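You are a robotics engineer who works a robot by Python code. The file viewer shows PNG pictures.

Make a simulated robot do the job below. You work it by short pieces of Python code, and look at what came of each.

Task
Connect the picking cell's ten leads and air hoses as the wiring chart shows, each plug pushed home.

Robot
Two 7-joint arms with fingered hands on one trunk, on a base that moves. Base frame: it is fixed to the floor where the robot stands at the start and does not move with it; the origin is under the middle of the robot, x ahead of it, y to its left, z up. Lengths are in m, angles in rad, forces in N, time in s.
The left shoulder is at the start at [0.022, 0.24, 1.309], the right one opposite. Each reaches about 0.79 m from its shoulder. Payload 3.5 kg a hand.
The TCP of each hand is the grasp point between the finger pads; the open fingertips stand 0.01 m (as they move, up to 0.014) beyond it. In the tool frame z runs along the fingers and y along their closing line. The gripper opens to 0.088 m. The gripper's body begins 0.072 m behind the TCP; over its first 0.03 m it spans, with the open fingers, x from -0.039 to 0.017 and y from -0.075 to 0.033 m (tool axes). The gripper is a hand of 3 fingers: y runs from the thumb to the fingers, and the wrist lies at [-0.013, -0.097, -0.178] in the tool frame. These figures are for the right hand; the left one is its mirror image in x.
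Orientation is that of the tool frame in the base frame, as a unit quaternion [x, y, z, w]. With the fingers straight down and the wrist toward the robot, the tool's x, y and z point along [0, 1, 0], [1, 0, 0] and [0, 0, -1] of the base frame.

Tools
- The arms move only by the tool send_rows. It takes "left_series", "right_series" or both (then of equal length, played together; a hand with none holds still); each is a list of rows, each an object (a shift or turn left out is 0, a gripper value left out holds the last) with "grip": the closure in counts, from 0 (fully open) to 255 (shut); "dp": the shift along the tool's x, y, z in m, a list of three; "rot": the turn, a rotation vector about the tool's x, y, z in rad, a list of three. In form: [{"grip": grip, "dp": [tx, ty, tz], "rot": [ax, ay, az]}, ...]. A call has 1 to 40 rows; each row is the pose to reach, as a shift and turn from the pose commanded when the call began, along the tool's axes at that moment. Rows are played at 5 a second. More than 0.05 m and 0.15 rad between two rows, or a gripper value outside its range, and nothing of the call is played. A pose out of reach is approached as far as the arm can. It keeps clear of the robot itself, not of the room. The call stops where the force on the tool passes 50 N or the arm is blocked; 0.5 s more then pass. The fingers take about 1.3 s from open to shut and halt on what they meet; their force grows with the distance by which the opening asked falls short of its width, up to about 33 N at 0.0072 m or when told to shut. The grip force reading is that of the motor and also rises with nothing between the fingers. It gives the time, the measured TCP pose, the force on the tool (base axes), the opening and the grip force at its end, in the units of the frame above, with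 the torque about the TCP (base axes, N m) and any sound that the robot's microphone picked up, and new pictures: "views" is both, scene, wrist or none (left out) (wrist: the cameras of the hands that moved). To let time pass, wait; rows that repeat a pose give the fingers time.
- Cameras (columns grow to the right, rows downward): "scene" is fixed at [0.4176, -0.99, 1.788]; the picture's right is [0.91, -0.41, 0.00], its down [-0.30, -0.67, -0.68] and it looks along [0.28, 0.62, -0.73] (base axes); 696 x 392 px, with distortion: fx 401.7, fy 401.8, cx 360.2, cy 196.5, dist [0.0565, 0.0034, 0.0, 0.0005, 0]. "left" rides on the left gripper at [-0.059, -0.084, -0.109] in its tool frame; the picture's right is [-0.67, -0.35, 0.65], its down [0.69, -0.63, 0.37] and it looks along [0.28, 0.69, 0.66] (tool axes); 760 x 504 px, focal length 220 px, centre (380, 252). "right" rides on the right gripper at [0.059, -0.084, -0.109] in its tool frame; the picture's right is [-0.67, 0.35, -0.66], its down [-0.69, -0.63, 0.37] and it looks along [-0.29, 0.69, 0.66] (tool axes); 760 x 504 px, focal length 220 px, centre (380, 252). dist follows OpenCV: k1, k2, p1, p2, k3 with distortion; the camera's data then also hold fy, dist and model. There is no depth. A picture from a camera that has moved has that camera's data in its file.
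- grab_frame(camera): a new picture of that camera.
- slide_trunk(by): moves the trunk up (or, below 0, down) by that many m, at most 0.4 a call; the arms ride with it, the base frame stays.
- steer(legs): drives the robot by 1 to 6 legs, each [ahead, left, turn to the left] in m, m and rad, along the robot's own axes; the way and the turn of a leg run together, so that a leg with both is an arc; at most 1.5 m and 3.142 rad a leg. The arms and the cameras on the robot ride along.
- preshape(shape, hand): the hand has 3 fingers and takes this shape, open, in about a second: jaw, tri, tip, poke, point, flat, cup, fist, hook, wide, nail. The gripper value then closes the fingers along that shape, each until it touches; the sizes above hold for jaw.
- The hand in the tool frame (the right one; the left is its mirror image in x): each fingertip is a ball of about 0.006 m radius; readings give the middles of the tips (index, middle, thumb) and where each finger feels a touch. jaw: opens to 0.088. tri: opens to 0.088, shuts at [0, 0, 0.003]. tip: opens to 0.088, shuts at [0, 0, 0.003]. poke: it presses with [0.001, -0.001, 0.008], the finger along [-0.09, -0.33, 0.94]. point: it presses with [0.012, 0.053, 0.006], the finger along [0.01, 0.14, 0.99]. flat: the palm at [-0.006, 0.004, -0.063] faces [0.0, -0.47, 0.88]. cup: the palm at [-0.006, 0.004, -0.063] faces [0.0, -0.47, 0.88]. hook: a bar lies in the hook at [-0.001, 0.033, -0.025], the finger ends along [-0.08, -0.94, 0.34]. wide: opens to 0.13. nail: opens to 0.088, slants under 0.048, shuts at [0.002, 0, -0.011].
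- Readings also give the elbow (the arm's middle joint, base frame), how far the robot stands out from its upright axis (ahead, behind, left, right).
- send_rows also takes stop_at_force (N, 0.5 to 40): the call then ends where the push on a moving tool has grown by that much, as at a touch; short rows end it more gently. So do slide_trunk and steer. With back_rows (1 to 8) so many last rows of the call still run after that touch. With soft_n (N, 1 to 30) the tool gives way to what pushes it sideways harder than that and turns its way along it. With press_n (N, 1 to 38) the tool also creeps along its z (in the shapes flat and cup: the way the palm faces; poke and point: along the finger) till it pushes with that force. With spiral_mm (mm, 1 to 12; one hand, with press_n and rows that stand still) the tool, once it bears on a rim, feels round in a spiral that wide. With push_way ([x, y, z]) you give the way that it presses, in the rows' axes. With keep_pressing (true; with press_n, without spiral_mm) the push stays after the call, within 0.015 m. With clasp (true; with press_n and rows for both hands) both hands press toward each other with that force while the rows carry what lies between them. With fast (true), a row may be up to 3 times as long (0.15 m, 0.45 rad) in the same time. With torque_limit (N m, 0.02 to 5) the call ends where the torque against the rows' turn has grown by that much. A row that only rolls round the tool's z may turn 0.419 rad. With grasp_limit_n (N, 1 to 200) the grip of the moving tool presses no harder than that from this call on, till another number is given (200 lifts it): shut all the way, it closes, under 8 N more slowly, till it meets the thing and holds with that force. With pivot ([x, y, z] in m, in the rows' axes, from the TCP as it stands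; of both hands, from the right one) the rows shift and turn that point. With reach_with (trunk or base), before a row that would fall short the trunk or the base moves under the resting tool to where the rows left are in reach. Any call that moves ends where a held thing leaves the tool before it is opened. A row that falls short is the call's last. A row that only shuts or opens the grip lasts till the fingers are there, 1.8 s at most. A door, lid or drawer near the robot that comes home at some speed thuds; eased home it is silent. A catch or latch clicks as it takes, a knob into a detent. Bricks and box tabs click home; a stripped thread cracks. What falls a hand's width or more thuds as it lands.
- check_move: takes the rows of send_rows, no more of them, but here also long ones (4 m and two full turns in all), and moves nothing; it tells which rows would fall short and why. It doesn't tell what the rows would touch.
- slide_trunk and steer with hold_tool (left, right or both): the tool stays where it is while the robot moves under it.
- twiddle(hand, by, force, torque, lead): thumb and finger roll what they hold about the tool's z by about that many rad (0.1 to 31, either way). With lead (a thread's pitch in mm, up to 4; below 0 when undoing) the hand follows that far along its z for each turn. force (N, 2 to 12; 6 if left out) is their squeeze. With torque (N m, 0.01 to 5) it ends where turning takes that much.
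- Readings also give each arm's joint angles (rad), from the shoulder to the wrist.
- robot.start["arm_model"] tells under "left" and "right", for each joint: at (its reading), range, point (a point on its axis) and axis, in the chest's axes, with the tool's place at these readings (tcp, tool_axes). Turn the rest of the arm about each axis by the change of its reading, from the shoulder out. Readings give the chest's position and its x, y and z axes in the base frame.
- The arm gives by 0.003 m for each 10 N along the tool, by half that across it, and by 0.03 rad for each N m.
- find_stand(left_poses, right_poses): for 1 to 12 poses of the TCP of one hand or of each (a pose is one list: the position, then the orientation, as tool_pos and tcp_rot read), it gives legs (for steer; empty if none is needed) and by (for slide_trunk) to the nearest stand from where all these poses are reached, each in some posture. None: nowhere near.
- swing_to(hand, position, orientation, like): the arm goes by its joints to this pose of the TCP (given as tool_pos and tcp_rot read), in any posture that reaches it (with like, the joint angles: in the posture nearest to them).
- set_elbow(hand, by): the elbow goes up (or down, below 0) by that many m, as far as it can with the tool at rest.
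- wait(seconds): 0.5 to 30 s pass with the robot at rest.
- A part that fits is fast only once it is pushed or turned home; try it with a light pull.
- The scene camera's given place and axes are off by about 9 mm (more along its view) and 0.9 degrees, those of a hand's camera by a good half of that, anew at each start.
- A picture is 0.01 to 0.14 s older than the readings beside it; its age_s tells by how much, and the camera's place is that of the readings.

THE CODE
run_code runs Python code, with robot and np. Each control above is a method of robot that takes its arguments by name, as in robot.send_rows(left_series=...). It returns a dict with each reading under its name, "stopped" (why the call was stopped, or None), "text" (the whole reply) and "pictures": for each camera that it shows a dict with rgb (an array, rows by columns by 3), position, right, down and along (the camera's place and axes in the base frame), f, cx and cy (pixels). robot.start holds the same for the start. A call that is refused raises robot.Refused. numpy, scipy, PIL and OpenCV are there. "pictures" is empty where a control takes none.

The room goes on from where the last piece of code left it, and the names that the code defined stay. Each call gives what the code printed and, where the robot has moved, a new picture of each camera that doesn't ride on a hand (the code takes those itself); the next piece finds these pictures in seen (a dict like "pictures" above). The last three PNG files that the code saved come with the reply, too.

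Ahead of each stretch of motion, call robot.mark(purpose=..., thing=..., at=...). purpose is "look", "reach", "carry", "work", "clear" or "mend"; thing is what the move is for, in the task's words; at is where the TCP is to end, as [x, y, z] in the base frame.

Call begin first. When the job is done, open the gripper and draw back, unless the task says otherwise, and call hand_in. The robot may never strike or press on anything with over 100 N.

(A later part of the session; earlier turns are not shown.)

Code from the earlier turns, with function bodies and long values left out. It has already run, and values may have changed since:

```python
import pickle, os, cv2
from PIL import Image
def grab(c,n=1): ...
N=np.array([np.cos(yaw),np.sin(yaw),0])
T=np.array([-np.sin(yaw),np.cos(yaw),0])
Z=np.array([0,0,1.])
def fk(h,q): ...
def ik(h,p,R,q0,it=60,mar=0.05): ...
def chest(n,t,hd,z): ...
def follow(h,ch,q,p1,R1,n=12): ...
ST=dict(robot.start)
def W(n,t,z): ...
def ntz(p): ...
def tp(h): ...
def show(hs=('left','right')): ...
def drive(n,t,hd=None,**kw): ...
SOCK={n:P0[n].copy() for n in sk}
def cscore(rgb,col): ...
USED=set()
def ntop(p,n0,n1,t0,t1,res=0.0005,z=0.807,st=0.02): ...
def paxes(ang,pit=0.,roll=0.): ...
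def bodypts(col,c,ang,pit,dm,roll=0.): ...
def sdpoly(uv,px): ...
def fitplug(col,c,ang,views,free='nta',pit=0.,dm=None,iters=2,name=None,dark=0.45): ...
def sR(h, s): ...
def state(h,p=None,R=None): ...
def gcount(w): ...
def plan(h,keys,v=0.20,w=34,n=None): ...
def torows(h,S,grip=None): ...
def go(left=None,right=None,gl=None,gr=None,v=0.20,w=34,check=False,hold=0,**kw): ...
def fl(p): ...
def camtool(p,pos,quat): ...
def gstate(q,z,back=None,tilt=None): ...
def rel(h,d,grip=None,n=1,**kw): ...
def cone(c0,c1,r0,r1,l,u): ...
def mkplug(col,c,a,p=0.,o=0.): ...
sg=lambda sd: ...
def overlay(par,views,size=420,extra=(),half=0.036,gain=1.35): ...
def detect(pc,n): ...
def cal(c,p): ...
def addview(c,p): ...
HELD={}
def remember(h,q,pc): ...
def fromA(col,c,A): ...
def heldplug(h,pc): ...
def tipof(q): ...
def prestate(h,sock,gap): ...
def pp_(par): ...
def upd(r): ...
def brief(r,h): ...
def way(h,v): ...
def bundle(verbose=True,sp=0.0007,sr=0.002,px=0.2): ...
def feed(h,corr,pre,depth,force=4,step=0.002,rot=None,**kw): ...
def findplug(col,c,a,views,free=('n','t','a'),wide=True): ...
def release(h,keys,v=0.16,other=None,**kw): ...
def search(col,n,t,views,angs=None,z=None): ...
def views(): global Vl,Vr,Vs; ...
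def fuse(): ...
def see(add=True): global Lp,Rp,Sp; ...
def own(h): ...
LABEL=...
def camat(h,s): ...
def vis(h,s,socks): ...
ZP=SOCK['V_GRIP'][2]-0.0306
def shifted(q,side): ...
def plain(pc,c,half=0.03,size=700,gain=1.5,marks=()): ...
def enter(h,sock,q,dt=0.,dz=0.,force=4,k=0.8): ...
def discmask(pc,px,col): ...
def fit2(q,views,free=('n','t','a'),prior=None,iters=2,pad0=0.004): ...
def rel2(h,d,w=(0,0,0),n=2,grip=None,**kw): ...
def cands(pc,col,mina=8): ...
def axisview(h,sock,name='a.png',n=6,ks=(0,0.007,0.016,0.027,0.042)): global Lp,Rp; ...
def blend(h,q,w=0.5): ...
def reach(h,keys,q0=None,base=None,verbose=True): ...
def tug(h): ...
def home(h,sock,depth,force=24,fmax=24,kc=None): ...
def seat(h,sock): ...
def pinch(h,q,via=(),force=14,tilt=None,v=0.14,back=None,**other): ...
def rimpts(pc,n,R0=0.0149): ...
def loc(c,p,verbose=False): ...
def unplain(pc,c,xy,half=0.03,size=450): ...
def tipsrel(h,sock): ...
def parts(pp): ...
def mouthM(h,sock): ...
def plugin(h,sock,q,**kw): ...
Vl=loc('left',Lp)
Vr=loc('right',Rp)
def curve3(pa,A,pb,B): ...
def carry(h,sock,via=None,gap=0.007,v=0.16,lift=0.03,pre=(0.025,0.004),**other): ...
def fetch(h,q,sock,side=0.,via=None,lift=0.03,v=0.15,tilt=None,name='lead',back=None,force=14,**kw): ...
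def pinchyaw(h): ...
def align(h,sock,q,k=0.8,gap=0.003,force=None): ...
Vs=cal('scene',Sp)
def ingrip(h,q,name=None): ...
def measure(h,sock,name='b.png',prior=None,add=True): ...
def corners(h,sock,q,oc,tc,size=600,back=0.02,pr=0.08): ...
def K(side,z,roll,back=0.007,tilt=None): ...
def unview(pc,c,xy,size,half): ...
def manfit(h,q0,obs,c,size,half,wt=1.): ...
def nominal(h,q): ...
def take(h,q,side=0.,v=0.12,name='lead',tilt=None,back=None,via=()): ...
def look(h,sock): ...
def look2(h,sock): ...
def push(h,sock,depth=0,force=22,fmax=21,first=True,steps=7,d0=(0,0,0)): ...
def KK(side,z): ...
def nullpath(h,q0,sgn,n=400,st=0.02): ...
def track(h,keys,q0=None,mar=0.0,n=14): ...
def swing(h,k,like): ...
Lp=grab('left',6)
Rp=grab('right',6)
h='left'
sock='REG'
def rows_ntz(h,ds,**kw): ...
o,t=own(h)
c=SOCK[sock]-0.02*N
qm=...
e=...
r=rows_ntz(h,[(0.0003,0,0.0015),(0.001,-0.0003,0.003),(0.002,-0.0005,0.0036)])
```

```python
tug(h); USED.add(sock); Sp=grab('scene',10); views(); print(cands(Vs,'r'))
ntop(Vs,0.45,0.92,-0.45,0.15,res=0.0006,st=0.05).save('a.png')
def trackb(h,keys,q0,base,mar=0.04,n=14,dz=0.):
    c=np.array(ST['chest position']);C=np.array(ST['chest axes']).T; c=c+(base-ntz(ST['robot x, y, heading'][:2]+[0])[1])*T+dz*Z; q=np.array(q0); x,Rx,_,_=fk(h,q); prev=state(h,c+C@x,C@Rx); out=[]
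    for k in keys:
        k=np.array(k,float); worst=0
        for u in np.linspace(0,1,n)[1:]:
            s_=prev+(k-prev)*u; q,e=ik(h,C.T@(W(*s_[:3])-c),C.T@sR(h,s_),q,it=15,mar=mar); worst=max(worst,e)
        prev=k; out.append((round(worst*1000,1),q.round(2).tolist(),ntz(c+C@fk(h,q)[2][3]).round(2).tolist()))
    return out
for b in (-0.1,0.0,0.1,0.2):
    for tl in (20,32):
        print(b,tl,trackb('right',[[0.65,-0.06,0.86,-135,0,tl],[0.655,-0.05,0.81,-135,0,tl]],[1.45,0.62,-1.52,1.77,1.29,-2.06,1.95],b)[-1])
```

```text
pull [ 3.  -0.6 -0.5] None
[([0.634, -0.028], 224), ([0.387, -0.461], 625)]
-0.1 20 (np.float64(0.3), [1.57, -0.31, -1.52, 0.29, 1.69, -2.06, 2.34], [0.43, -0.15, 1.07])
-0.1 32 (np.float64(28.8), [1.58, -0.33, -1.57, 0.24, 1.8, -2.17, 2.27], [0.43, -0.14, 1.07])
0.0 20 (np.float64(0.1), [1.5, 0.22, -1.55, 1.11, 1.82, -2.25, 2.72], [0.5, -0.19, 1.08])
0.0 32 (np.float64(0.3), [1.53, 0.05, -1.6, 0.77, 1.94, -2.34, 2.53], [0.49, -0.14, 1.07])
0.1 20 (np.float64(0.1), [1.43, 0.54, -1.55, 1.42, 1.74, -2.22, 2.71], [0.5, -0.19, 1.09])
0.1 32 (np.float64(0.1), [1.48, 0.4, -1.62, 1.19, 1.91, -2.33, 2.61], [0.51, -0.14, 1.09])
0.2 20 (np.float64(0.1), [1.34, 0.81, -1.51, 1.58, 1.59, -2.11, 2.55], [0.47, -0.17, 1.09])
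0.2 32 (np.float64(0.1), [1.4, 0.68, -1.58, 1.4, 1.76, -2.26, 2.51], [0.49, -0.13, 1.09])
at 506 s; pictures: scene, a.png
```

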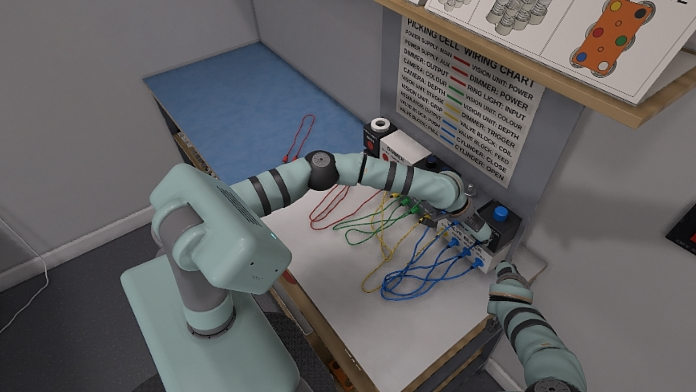

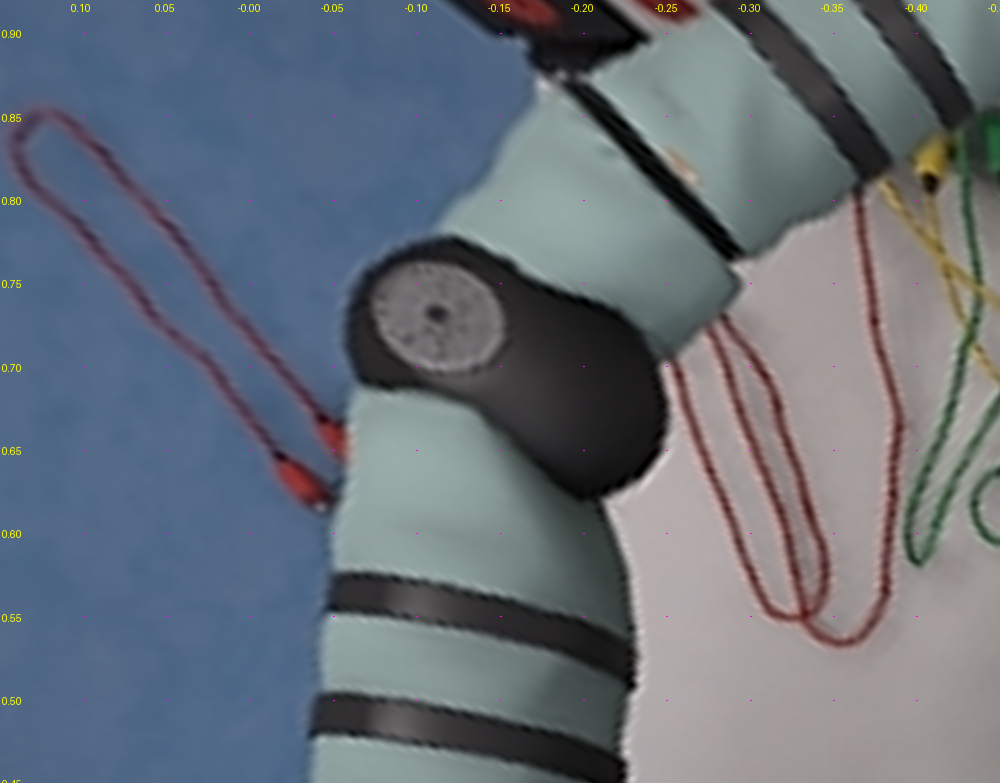

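```python
kl=[[0.755,-0.70,0.995,6,0,27],[0.725,-0.50,1.0,14,0,32]]; kr=[[0.775,-0.87,0.975,-18,0,50],[0.755,-0.68,1.003,-3,0,60]]
print(track('left',kl,mar=0.03),track('right',kr,mar=0.03))
robot.mark(purpose='clear',thing='blue plug in regulator OUTPUT',at=fl(W(*kl[-1][:3])))
r=release('left',kl,other=dict(right=[state('right')]+kr),hold=1); print(r['stopped'],r.get('heard')); show()
see(); Image.fromarray(np.hstack([Lp['rgb'],Rp['rgb']])).save('b.png')
robot.mark(purpose='reach',thing='red lead plug',at=fl(W(0.805,-0.19,0.811)))
r=drive(0.135,-0.45); print(r['stopped'],r.get('heard')); show()
see(); Image.fromarray(np.hstack([Lp['rgb'],Rp['rgb']])).save('c.png'); ntop(Vl,0.70,0.88,-0.34,-0.14,res=0.00025,st=0.02).save('a.png')
```

```text
(np.float64(0.00029764227848646336), np.float64(0.055024395814959104), array([ 1.803691  ,  1.29703663, -1.74484419,  1.79386546,  1.80150694,
       -0.49574355, -0.50730017]), array([ 0.40768768, -0.25212756,  1.24115808])) (np.float64(0.00028251793839546597), np.float64(0.031215106014520266), array([ 1.90941496,  0.72309666, -1.85628771,  1.71308943,  0.36842586,
       -0.62515792,  0.80455786]), array([ 0.49752117, -1.00142943,  1.23572451]))
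None None
left ntz [ 0.7239 -0.499   1.0002] F [0.4 0.1 0.1] w 0.0252 gf 0.0 elb [ 0.4  -0.25  1.25] q [ 1.84  1.29 -1.79  1.79  1.82 -0.48 -0.51]
right ntz [ 0.7547 -0.6783  1.0045] F [-0.1  0.2  0.3] w 0.0242 gf 0.1 elb [ 0.5  -1.    1.24] q [ 1.91  0.72 -1.85  1.71  0.39 -0.62  0.78]
base [ 0.129 -0.703] 12.4 chest z 1.1464 t 511.7 stopped None
None None
left ntz [ 0.7288 -0.2446  0.9999] F [-0.1  0.1 -0.1] w 0.0252 gf 0.0 elb [ 0.41 -0.    1.25] q [ 1.84  1.29 -1.79  1.79  1.81 -0.48 -0.51]
right ntz [ 0.7592 -0.4226  1.004 ] F [ 0.4 -0.8 -0.1] w 0.0242 gf 0.0 elb [ 0.5  -0.75  1.24] q [ 1.91  0.72 -1.85  1.71  0.39 -0.62  0.78]
base [ 0.135 -0.451] 12.8 chest z 1.1451 t 514.1 stopped None
at 514 s; pictures: scene, b.png, c.png, a.png
```

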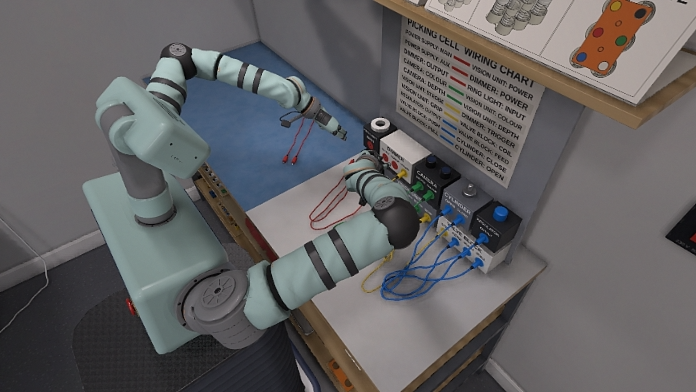

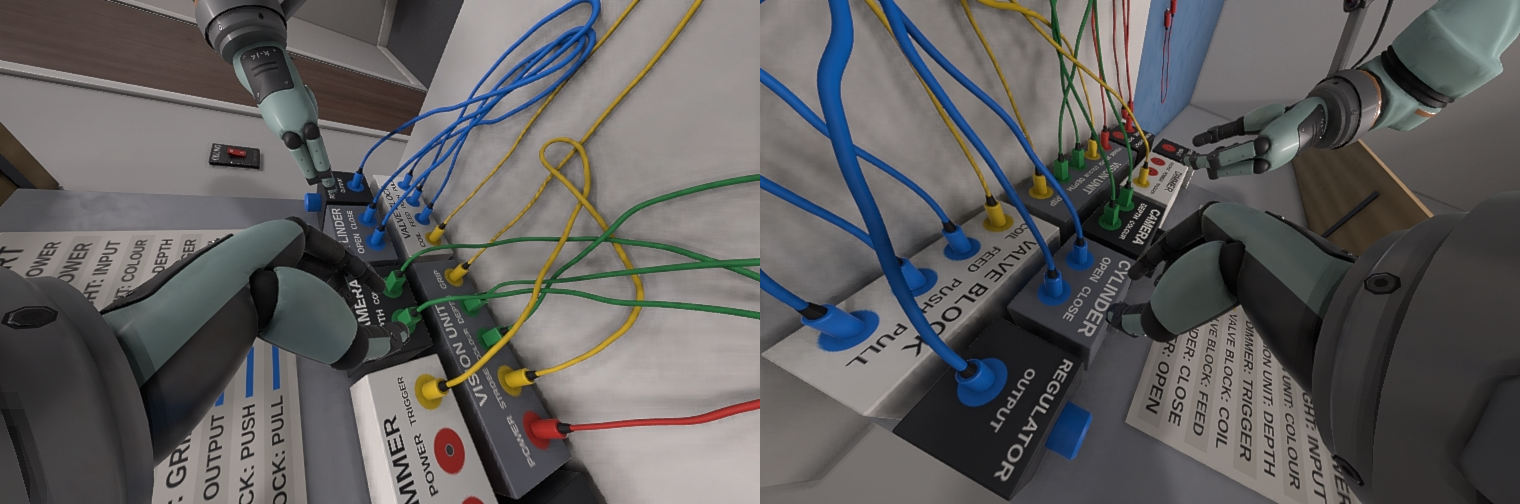

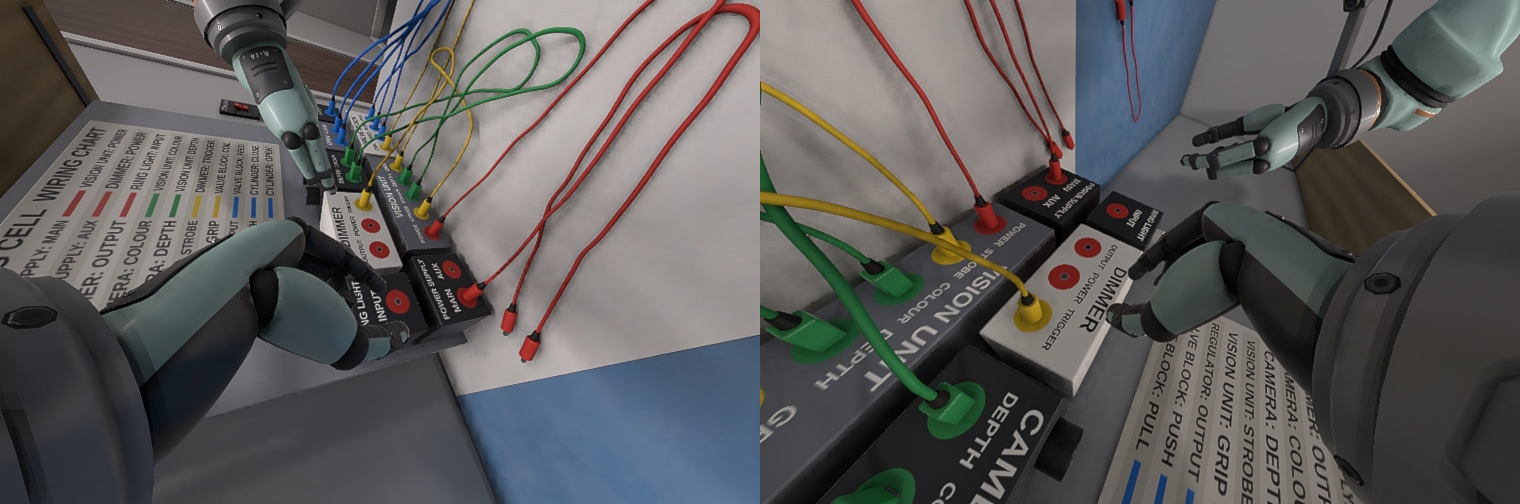

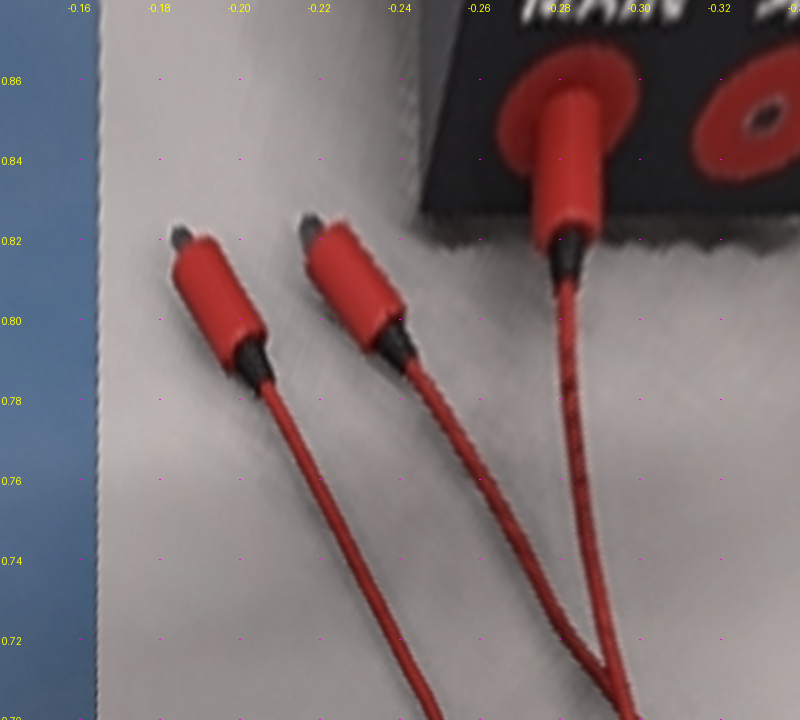

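```python
h='left'; q=fit2(mkplug('r',W(0.8035,-0.195,ZP),np.radians(29)),[Vl]); qi=fit2(mkplug('r',W(0.808,-0.229,ZP),np.radians(35)),[Vl]); print(pp_(q),pp_(qi))
g=gstate(q,0.850,back=0.016); kk=[g,gstate(q,0.8105),[0.77,-0.23,0.85,15,0,32],[0.755,-0.31,0.848,0,0,32],[0.803,-0.316,0.841,0,0,32]]
for x in trackb('left',kk,ST['left_joint angles'],-0.451): print(x)
```

```text
n 0.8042 t -0.1950 z 0.8060 a 29.6 p 0.0 o 0.0 rms 0.095 nv 1 n 0.8083 t -0.2292 z 0.8060 a 35.1 p 0.0 o 0.0 rms 0.084 nv 1
(np.float64(0.3), [1.5, 1.03, -1.76, 1.42, 1.15, -0.31, 0.04], [0.46, -0.03, 1.15])
(np.float64(0.1), [1.44, 0.95, -1.78, 1.29, 1.13, -0.22, -0.01], [0.46, -0.05, 1.13])
(np.float64(0.3), [1.83, 0.89, -2.35, 1.44, 1.21, 0.19, -0.1], [0.48, -0.08, 1.21])
(np.float64(0.3), [1.9, 0.71, -2.45, 1.41, 1.04, 0.38, -0.03], [0.5, -0.13, 1.22])
(np.float64(0.3), [1.84, 0.55, -2.52, 1.08, 0.82, 0.55, 0.24], [0.51, -0.17, 1.19])
at 514 s; pictures: none, as the robot has not moved
```

```python
r=upd(robot.set_elbow(hand='left',by=-0.13)); show(('left',))
for x in trackb('left',kk,ST['left_joint angles'],-0.451): print(x)
r=go(left=[[0.76,-0.215,0.93,24,0,32],g],gl=gcount(0.020),hold=1); print(r['stopped'])
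see(); q=fit2(q,[Vl]); qi=fit2(qi,[Vl]); print(pp_(q),pp_(qi)); overlay(q,[Vl],size=500,half=0.05).save('a.png')
```

```text
left ntz [ 0.7284 -0.2449  0.9998] F [-0.4 -0.6  0.2] w 0.0252 gf 0.1 elb [0.41 0.02 1.12] q [ 1.16  1.16 -0.82  1.78  1.66 -1.05 -0.38]
base [ 0.135 -0.451] 12.8 chest z 1.144 t 515.6 stopped None
(np.float64(0.0), [0.99, 0.92, -0.89, 1.41, 1.23, -0.8, -0.34], [0.42, -0.02, 1.04])
(np.float64(0.1), [0.97, 0.85, -0.91, 1.28, 1.23, -0.7, -0.45], [0.42, -0.03, 1.02])
(np.float64(0.2), [0.99, 0.94, -0.91, 1.44, 1.52, -0.76, -0.73], [0.42, -0.01, 1.04])
(np.float64(0.2), [1.04, 0.82, -0.93, 1.41, 1.68, -0.84, -0.96], [0.44, -0.05, 1.03])
(np.float64(0.3), [1.12, 0.66, -0.9, 1.1, 1.81, -0.89, -1.17], [0.46, -0.09, 1.03])
None
n 0.8040 t -0.1956 z 0.8060 a 29.6 p 0.0 o 0.0 rms 0.077 nv 1 n 0.8080 t -0.2297 z 0.8060 a 34.8 p 0.0 o 0.0 rms 0.078 nv 1
at 517 s; pictures: scene, a.png
```

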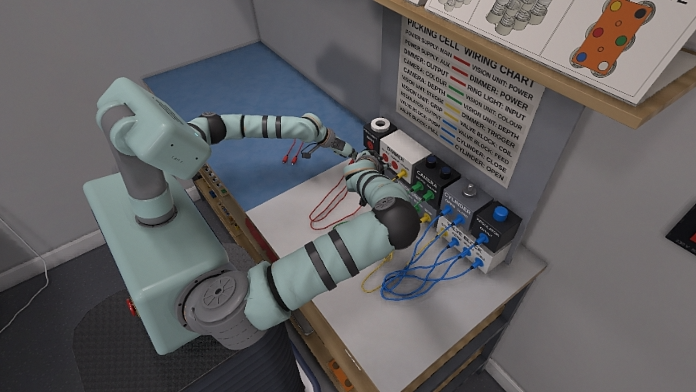

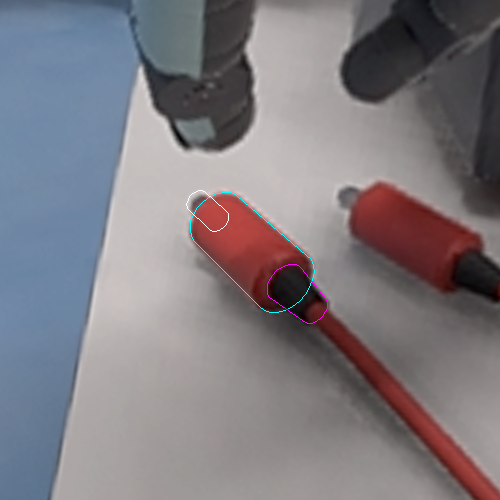

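```python
sock='P_AUX'
if take(h,q,name='red lead',side=0.001):
    ft=ST[h+'_fingertips']
    if abs(ft[0][0]-ft[2][0])<0.004:
        robot.mark(purpose='carry',thing='red lead plug to '+LABEL[sock],at=fl(SOCK[sock]-0.035*N))
        r=carry(h,sock,via=[[0.762,-0.228,0.85,20,0,32],[0.748,-0.292,0.856,4,0,32]],gap=0.009,v=0.11,lift=0.014,pre=(0.018,0.003))
        q=look(h,sock)
```

```text
down [ 0.7978 -0.1969  0.8099 29.3322  0.4211 31.715 ] [ 0.3 -0.8  0.4] None
pressed 0.8092 [-0.3  0.6  0.8] [[-0.0019, 0.0171, 0.0097], None, [-0.0034, -0.0185, 0.0102]]
shut 13.7 [[-0.0008, 0.0088, 0.0033], [0.001, -0.0123, 0.0022]] [[-0.0007, 0.0066, 0.0038], None, [-0.0008, -0.0075, 0.0023]] None
True n 0.8025 t -0.1942 z 0.8060 a 29.2 p 0.0 o 0.0 rms 0.144 nv 1 [ 0.0041 -0.0004  0.0071]
carried [ 0.7858 -0.3157  0.8405  0.3815  0.1109 32.0301] [-0.5  0.3 -0.4] [[0.0004, 0.0094, 0.0023], [-0.0011, -0.012, 0.0023]] 6.4 None None
pred n 0.7916 t -0.3147 z 0.8358 a 0.1 p 0.2 o -0.3 rms 0.000 nv  tip [-8.   1.  -0.8] ns 3 10 pinch yaw 3.7
fit  n 0.7921 t -0.3156 z 0.8353 a -1.6 p 2.6 o -0.3 rms 0.219 nv 2 tip [-7.6 -0.5 -0.3]
[[-35.3  -9.1   1.6]
 [-36.6  12.3   0.9]]
at 524 s; pictures: scene, a.png, b.png
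```

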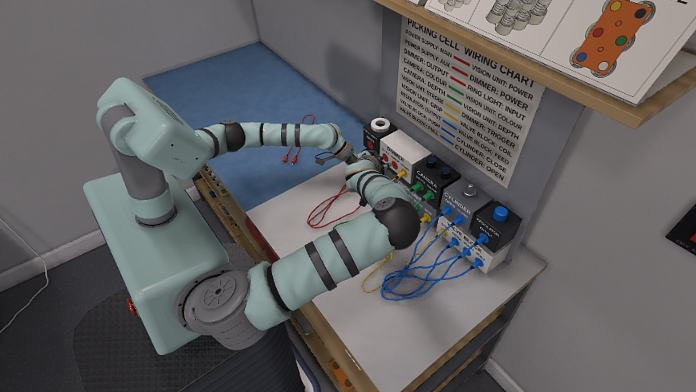

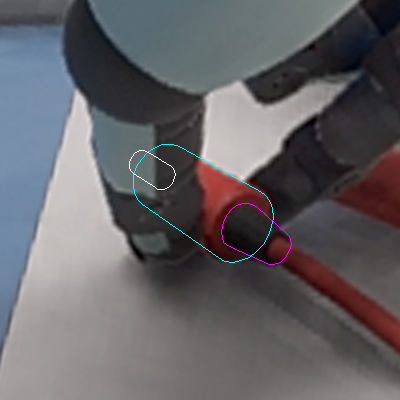

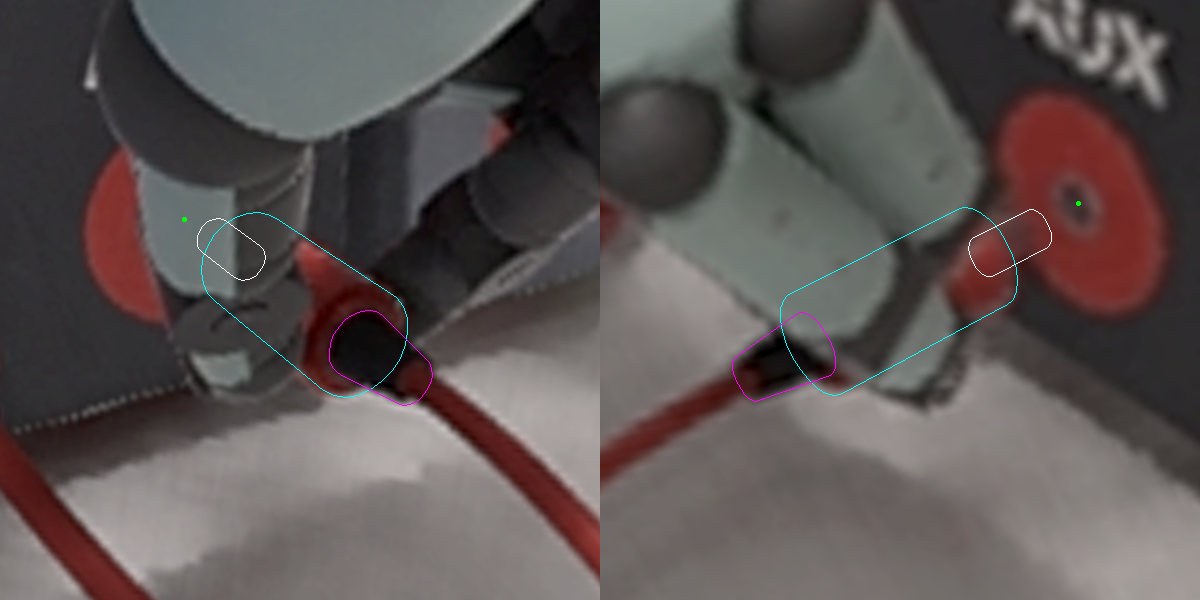

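```python
o,t=own(h)
qm=manfit(h,q,[(o,-0.0228,(413,379)),(o,-0.013,(366,348)),(t,0.022,(432,233)),(t,0.013,(393,260)),(t,-0.0228,(148,381))],q['c'],600,0.036)
print(pp_(qm),(1000*ntz(tipof(qm)-SOCK[sock])).round(1))
if qm['rms']<0.7:
    q2,dep=enter(h,sock,qm); q0=look2(h,sock)
```

```text
[-0.   0.2 -0.2  0.4  0.7  0.2  0.5 -0.3  0.  -1.2  0.6 -0.1  0.1  0.
  0.1  1.3]
n 0.7923 t -0.3154 z 0.8348 a -0.8 p 1.5 o 0.0 rms 0.541 nv  [-7.3 -0.1 -1.3]
fed [-0.4  0.4 -0.1] stopped in row 7 (le None
pred n 0.8026 t -0.3149 z 0.8370 a -0.3 p 0.4 o 0.0 rms 0.000 nv  tip [2.9 0.6 0.6] ns 2 10 pinch yaw 2.7
fit  n 0.8014 t -0.3161 z 0.8368 a -4.1 p -0.7 o 0.0 rms 0.252 nv 2 tip [ 1.7 -2.  -0.1]
pred n 0.8026 t -0.3149 z 0.8370 a -0.3 p 0.4 o 0.0 rms 0.000 nv  [3.  0.6 0.6] [[-26.2  -9.1   0.5]
 [-27.1  11.6   3.9]]
at 526 s; pictures: scene, b.png
```

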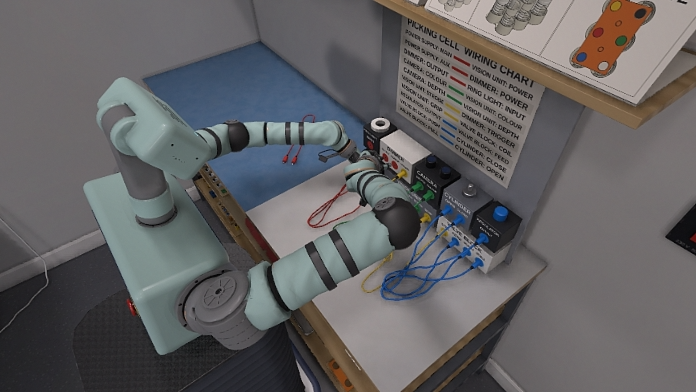

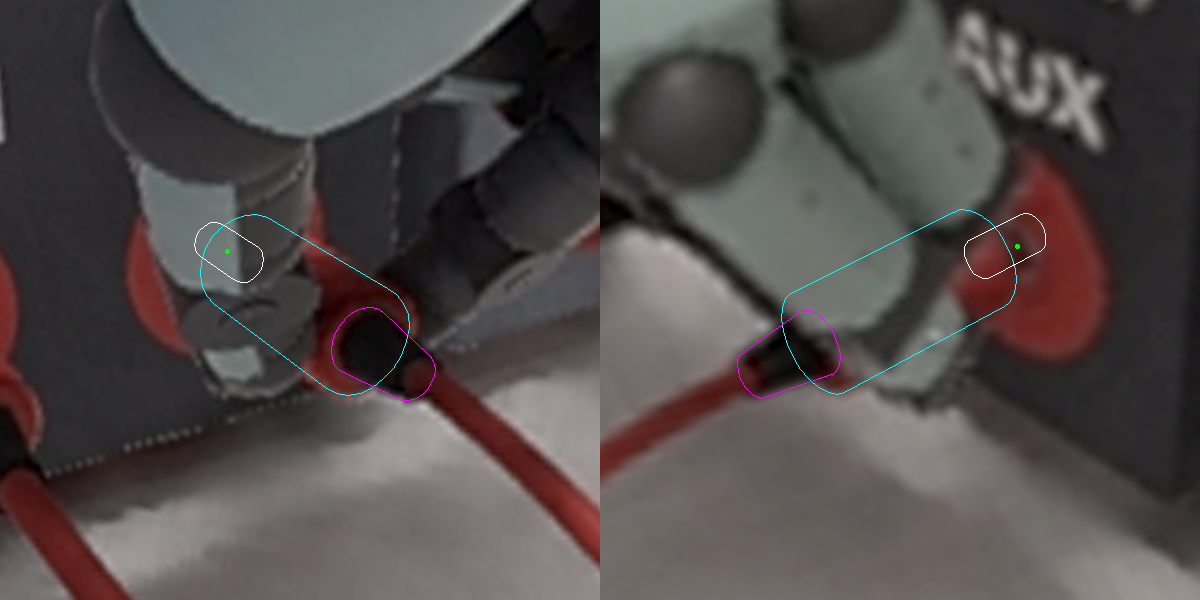

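```python
Rp=grab('right',12); Lp=grab('left',4); views(); S=SOCK[sock]
Image.fromarray(np.hstack([plain(Vr,S-0.004*N,half=0.016,size=600,gain=2.2,marks=[S,S-0.007*N]),plain(Vl,S-0.02*N,half=0.03,size=600,gain=2.0,marks=[S-k*N for k in (0,0.007,0.033,0.043)])])).save('a.png')
```

```text
at 526 s; pictures: a.png
```

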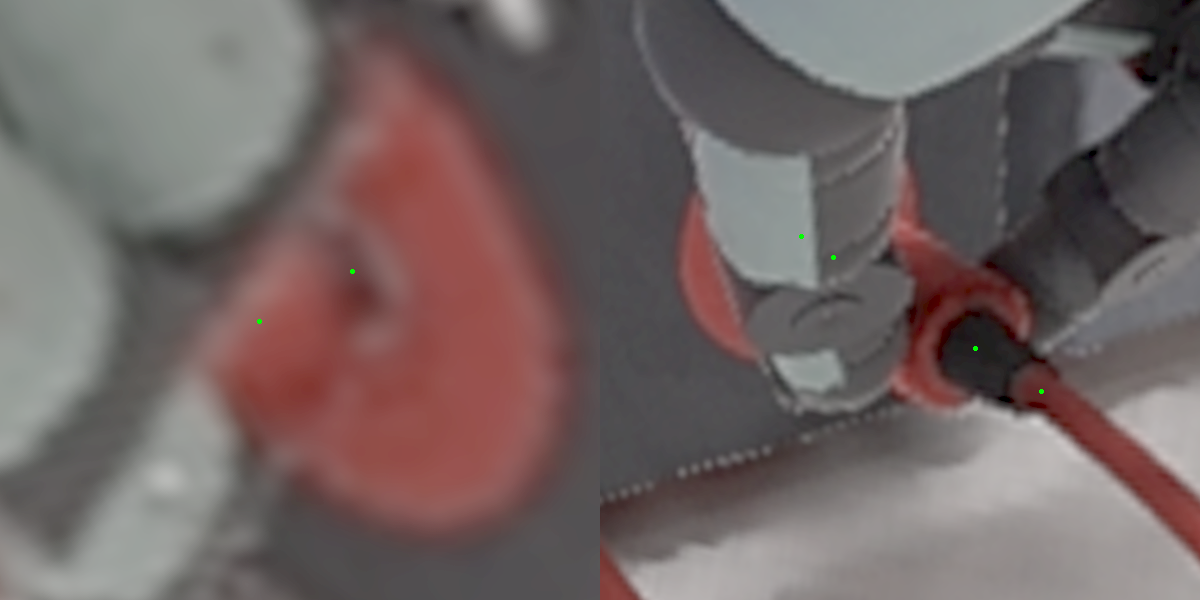

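```python
q3,hd=push(h,sock,first=False,d0=(0,0.0005,0))
```

```text
step 0 F [-7.  -2.2 -0.1] M [ 0.01 -0.02  0.  ] gf 21.9 tips [-0.0023, 0.0099, 0.0024] [-0.0023, -0.0105, 0.0024] gap 24.7 None None
 step 1 F [-7.9 -2.7  0.2] M [-0.01 -0.01 -0.03] gf 22.2 tips [-0.0011, 0.0098, 0.0022] [-0.0028, -0.0096, 0.0009] gap 18.4 None None
 step 2 F [-12.9  -2.7  -1.4] M [ 0.01 -0.06 -0.03] gf 21.7 tips [-0.0011, 0.0098, 0.0022] [-0.0032, -0.0101, 0.0011] gap 17.9 None snap
seat [-13.5  -0.5   0.7] 0.157
at 528 s; pictures: scene, c.png
```

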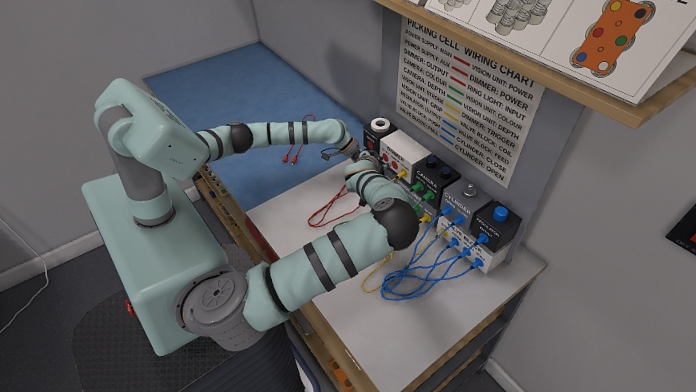

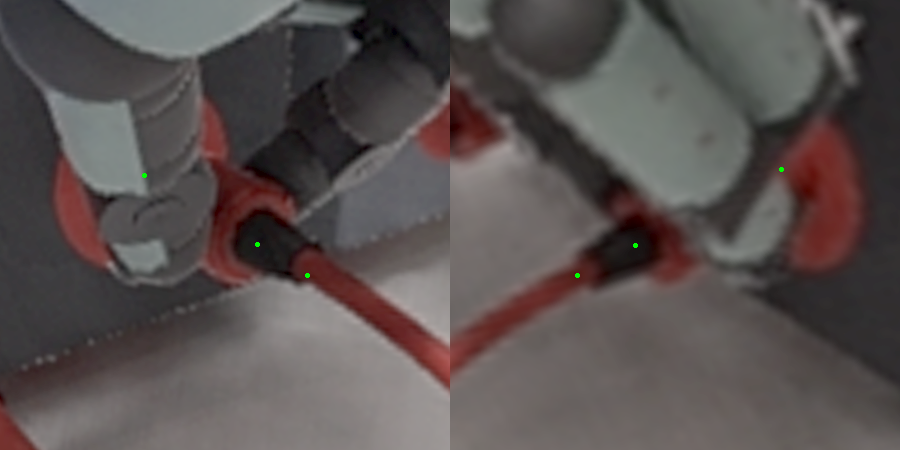

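```python
tug(h); USED.add(sock)
g=gstate(qi,0.862,back=0.018,tilt=36); g[4]=-20
OBSR=[0.757,-0.55,1.0,-3,0,60]; print(vis('right',OBSR,['D_POW']))
robot.mark(purpose='clear',thing='red plug in power supply AUX; on to its other plug',at=fl(W(*g[:3])))
r=release(h,[[0.772,-0.275,0.882,15,-8,34],g],other=dict(right=[OBSR]),gl=gcount(0.020),hold=1); print(r['stopped'],r.get('heard')); show()
see(); q=findplug('r',qi['c'],qi['a'],[Vl],wide=False); print(pp_(q),ST['left_fingertips']); overlay(q,[Vl],size=500,half=0.06).save('a.png'); Image.fromarray(np.hstack([Lp['rgb'],Rp['rgb']])).save('c.png')
```

```text
pull [ 0.8 -1.7 -0.8] None
['D_POW: px(363,201) margin 42 dist 0.30 ang 53']
None None
left ntz [ 0.7935 -0.2411  0.8627] F [ 0.7  0.2 -0.2] w 0.0208 gf 0.0 elb [ 0.38 -0.04  0.97] q [ 0.74  0.77 -0.6   1.54  0.77 -0.59 -0.14]
right ntz [ 0.7559 -0.5495  1.0006] F [ 0.5 -0.   0.3] w 0.0242 gf 0.1 elb [ 0.45 -0.85  1.23] q [ 1.8   1.09 -1.83  1.88  0.2  -0.44  0.68]
base [ 0.135 -0.451] 12.8 chest z 1.1451 t 533.5 stopped None
n 0.8003 t -0.2339 z 0.8060 a 23.1 p 0.0 o 0.0 rms 0.079 nv 1 [[-0.0001, 0.0141, 0.0027], [0.0064, -0.0025, -0.0401], [-0.0004, -0.0174, 0.0021]]
at 533 s; pictures: scene, a.png, c.png
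```

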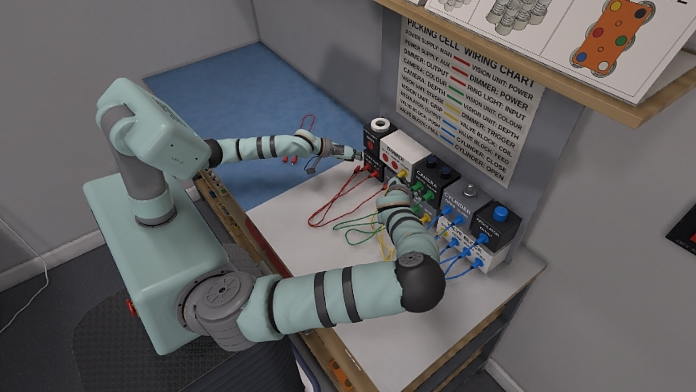

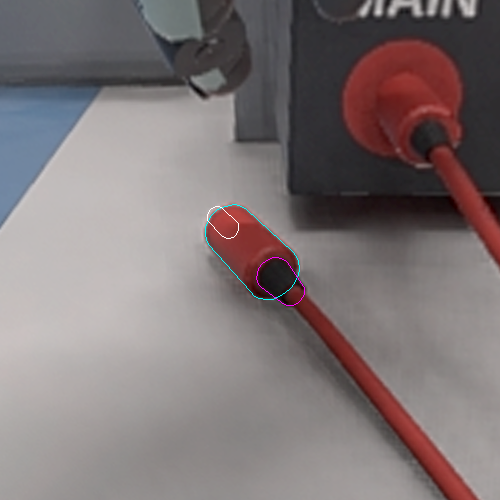

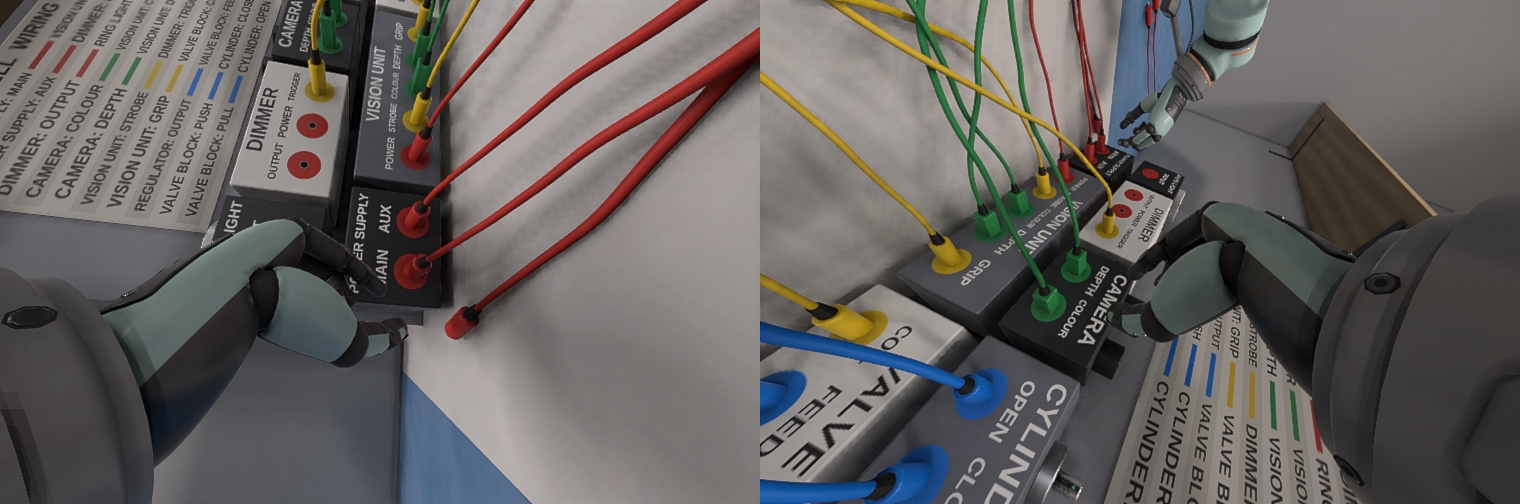

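```python
robot.mark(purpose='reach',thing='red lead plug (ease it clear of the MAIN plug)',at=fl(shifted(q,0.022)['c']))
P0=ntz(q['c']-0.0085*paxes(q['a'])[0])[:2]+np.array([0.003,0]); L=np.array([-np.sin(q['a']),np.cos(q['a'])])
def K(side,z,hd,roll,fw=0): return [*(P0+side*L+fw*np.array([1,0])),z,hd,roll,36]
r=go(left=[K(0,0.838,10,-14),K(0,0.8142,6,-10),K(0.007,0.8122,12,-4),K(0.016,0.8113,21,0,-0.001),K(0.025,0.8112,30,0,-0.002)],v=0.07,w=25,hold=1); print(r['stopped'],ntz(ST[h+'_ft_force']).round(1),ST.get(h+'_touch'),r.get('heard'))
see(add=False); q0=shifted(q,0.022); q0['a']=np.radians(32); q1=fit2(q0,[Vl],iters=3); print(pp_(q1),state(h).round(4),ST['left_fingertips'])
overlay(q1,[Vl],size=500,half=0.05).save('a.png')
```

```text
None [0.7 0.1 0.7] None None
n 0.7872 t -0.2152 z 0.8060 a 32.0 p 0.0 o 0.0 rms 0.096 nv 1 [ 0.7835 -0.2145  0.8104 29.7752  0.0086 35.9976] [[-0.0001, 0.0141, 0.0027], [0.0064, -0.0025, -0.0401], [-0.0004, -0.0174, 0.0021]]
at 537 s; pictures: scene, a.png
```

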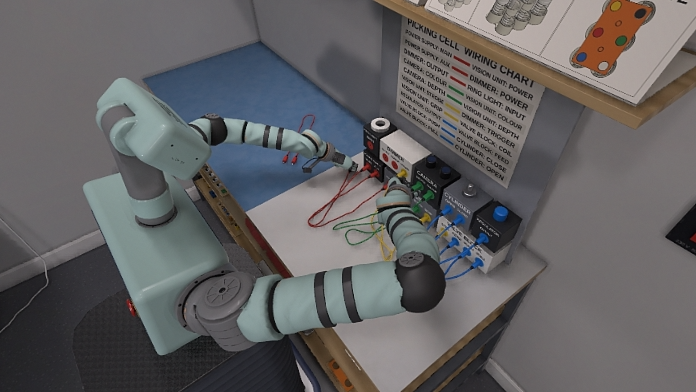

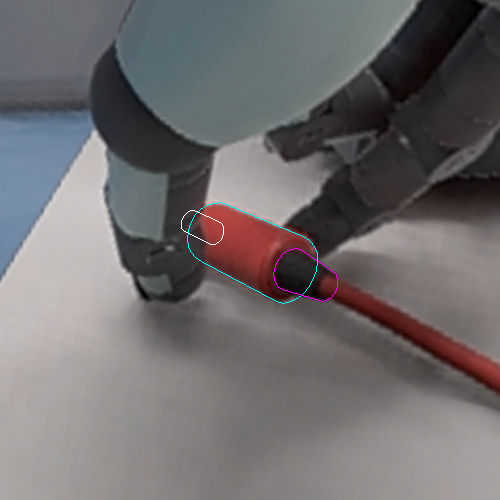

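```python
sock='D_POW'; q=dict(q1); q['a']=np.radians(33); qs=shifted(q,0.0015)
r=go(left=[gstate(qs,0.8105,tilt=36)],v=0.05,w=22); f=ntz(ST[h+'_ft_force'])
if f[2]<2.5: r=upd(robot.send_rows(**{h+'_series':[{}]*2},press_n=2.5,push_way=way(h,-Z))); print('pressed',state(h)[2].round(4),ntz(ST[h+'_ft_force']).round(1),ST.get(h+'_touch'))
r=upd(robot.send_rows(**{h+'_series':[{'grip':255}]*3},grasp_limit_n=14)); ft=ST[h+'_fingertips']; print('shut',ST[h+'_gripper_force'],ft[::2],ST.get(h+'_touch'),r['stopped'])
see(add=False); q0=nominal(h,q); q2=fit2(q0,[Vl],prior=dict(n=.001,t=.001,a=.004)); print(pp_(q0),pp_(q2)); remember(h,q2 if q2['rms']<0.2 and np.linalg.norm(q2['c']-q0['c'])<0.003 else q0,Vl); print(HELD[h]['ct'].round(4)); overlay(q2,[Vl],size=400).save('a.png')
if ft[0][1]-ft[2][1]>0.019 and abs(ft[0][0]-ft[2][0])<0.004:
    robot.mark(purpose='carry',thing='red lead plug to '+LABEL[sock],at=fl(SOCK[sock]-0.035*N))
    r=carry(h,sock,via=[[0.752,-0.238,0.87,25,0,38],[0.728,-0.32,0.925,10,0,42],[0.745,-0.392,0.944,1,0,40]],gap=0.010,v=0.12,lift=0.018,pre=(0.016,0.002))
    q=look(h,sock)
```

```text
pressed 0.8095 [ 0.9 -0.9  0.8] [[-0.0019, 0.0168, 0.0102], None, [-0.0028, -0.0192, 0.01]]
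shut 14.0 [[0.0004, 0.0098, 0.0036], [0.0002, -0.0095, 0.0019]] [[-0.0011, 0.0079, 0.0046], None, [-0.0002, -0.0062, 0.0023]] None
n 0.7868 t -0.2146 z 0.8060 a 33.0 p 0.0 o 0.0 rms 0.000 nv  n 0.7861 t -0.2148 z 0.8060 a 32.8 p 0.0 o 0.0 rms 0.147 nv 1
[ 0.0031 -0.0001  0.0069]
carried [ 0.7848 -0.4011  0.9396  0.3415 -0.4425 35.9446] [-0.3 -0.3  0. ] [[-0.0002, 0.0107, 0.0041], [-0.0007, -0.0117, 0.0026]] 6.4 None None
pred n 0.7907 t -0.4019 z 0.9352 a 0.1 p -0.3 o -0.3 rms 0.000 nv  tip [-8.7 -0.4 -1.2] ns 9 13 pinch yaw 3.6
fit  n 0.7918 t -0.4026 z 0.9349 a -0.2 p 5.5 o -0.3 rms 0.162 nv 2 tip [-7.7 -1.3  0.8]
[[-35.  -11.2  -0.5]
 [-36.4  11.2   0.3]]
at 543 s; pictures: scene, a.png, b.png
```

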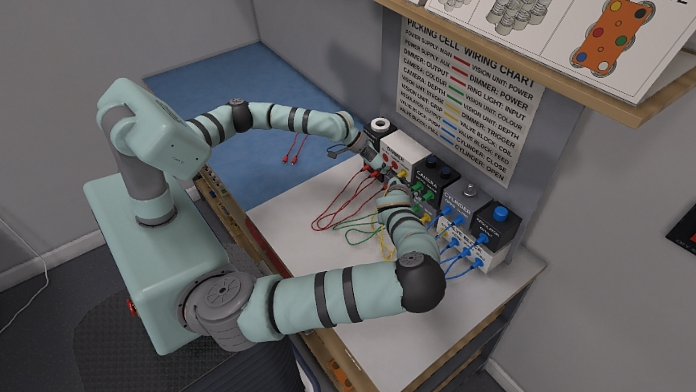

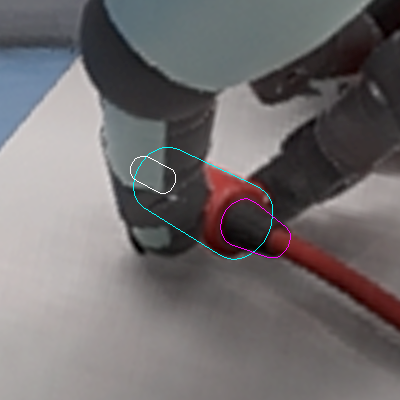

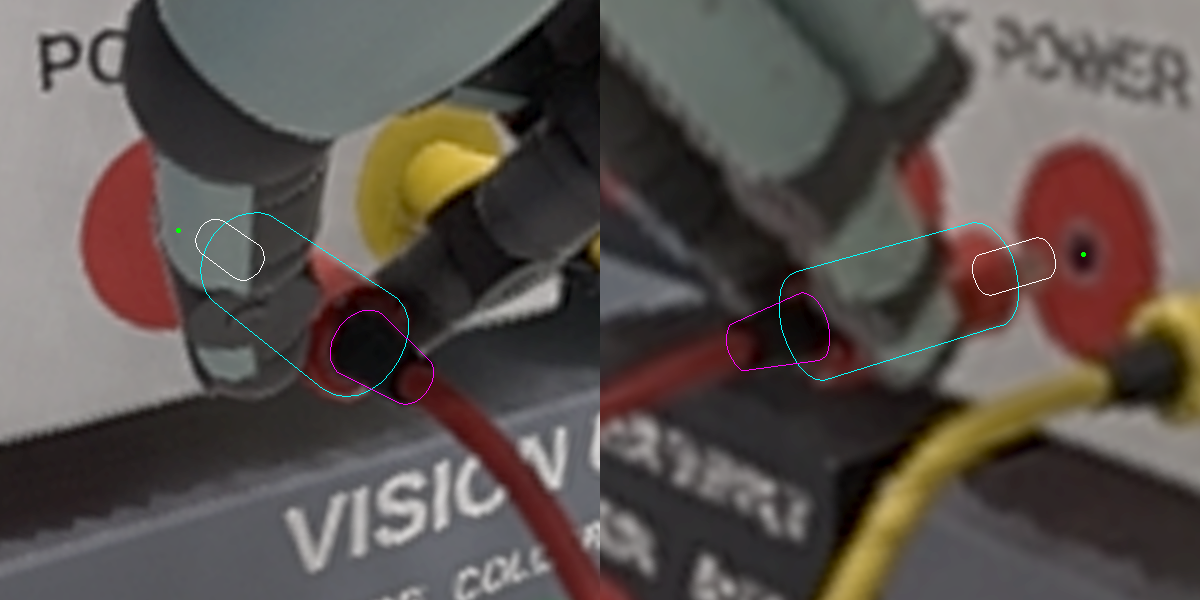

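```python
o,t=own(h)
qm=manfit(h,q,[(o,-0.0228,(414,382)),(o,-0.013,(367,349)),(t,0.022,(438,268)),(t,0.013,(391,281)),(t,-0.0228,(143,347))],q['c'],600,0.036)
print(pp_(qm),(1000*ntz(tipof(qm)-SOCK[sock])).round(1))
if qm['rms']<0.7:
    q2,dep=enter(h,sock,qm); q0=look2(h,sock)
    Rp=grab('right',10); views(); S=SOCK[sock]
    Image.fromarray(np.hstack([plain(Vr,S-0.004*N,half=0.016,size=500,gain=2.2,marks=[S,S-0.007*N]),plain(Vl,S-0.02*N,half=0.03,size=500,gain=2.0,marks=[S-k*N for k in (0,0.007,0.033,0.043)])])).save('a.png')
```

```text
[ 0.1  0.1  0.1  0.4  0.7  0.2  0.2 -0.1  0.1 -0.8  0.3 -0.2 -0.2  0.
 -0.2  1. ]
n 0.7920 t -0.4024 z 0.9341 a 1.0 p 4.0 o 0.0 rms 0.408 nv  [-7.4 -0.5 -0.6]
fed [-0.8  3.   0.4] stopped in row 7 (le None
pred n 0.8026 t -0.3986 z 0.9369 a 0.7 p 1.1 o 0.2 rms 0.000 nv  tip [3.2 3.2 1.1] ns 13 13 pinch yaw -38.6
fit  n 0.8039 t -0.4007 z 0.9361 a -0.2 p 6.4 o 0.2 rms 0.209 nv 2 tip [4.4 0.7 2.4]
pred n 0.7983 t -0.4025 z 0.9366 a 0.3 p 0.9 o 0.3 rms 0.000 nv  [-1.1 -0.9  0.7] [[-38.5  -4.7  -1.7]
 [-28.    8.3   4.6]]
at 546 s; pictures: scene, b.png, a.png
```

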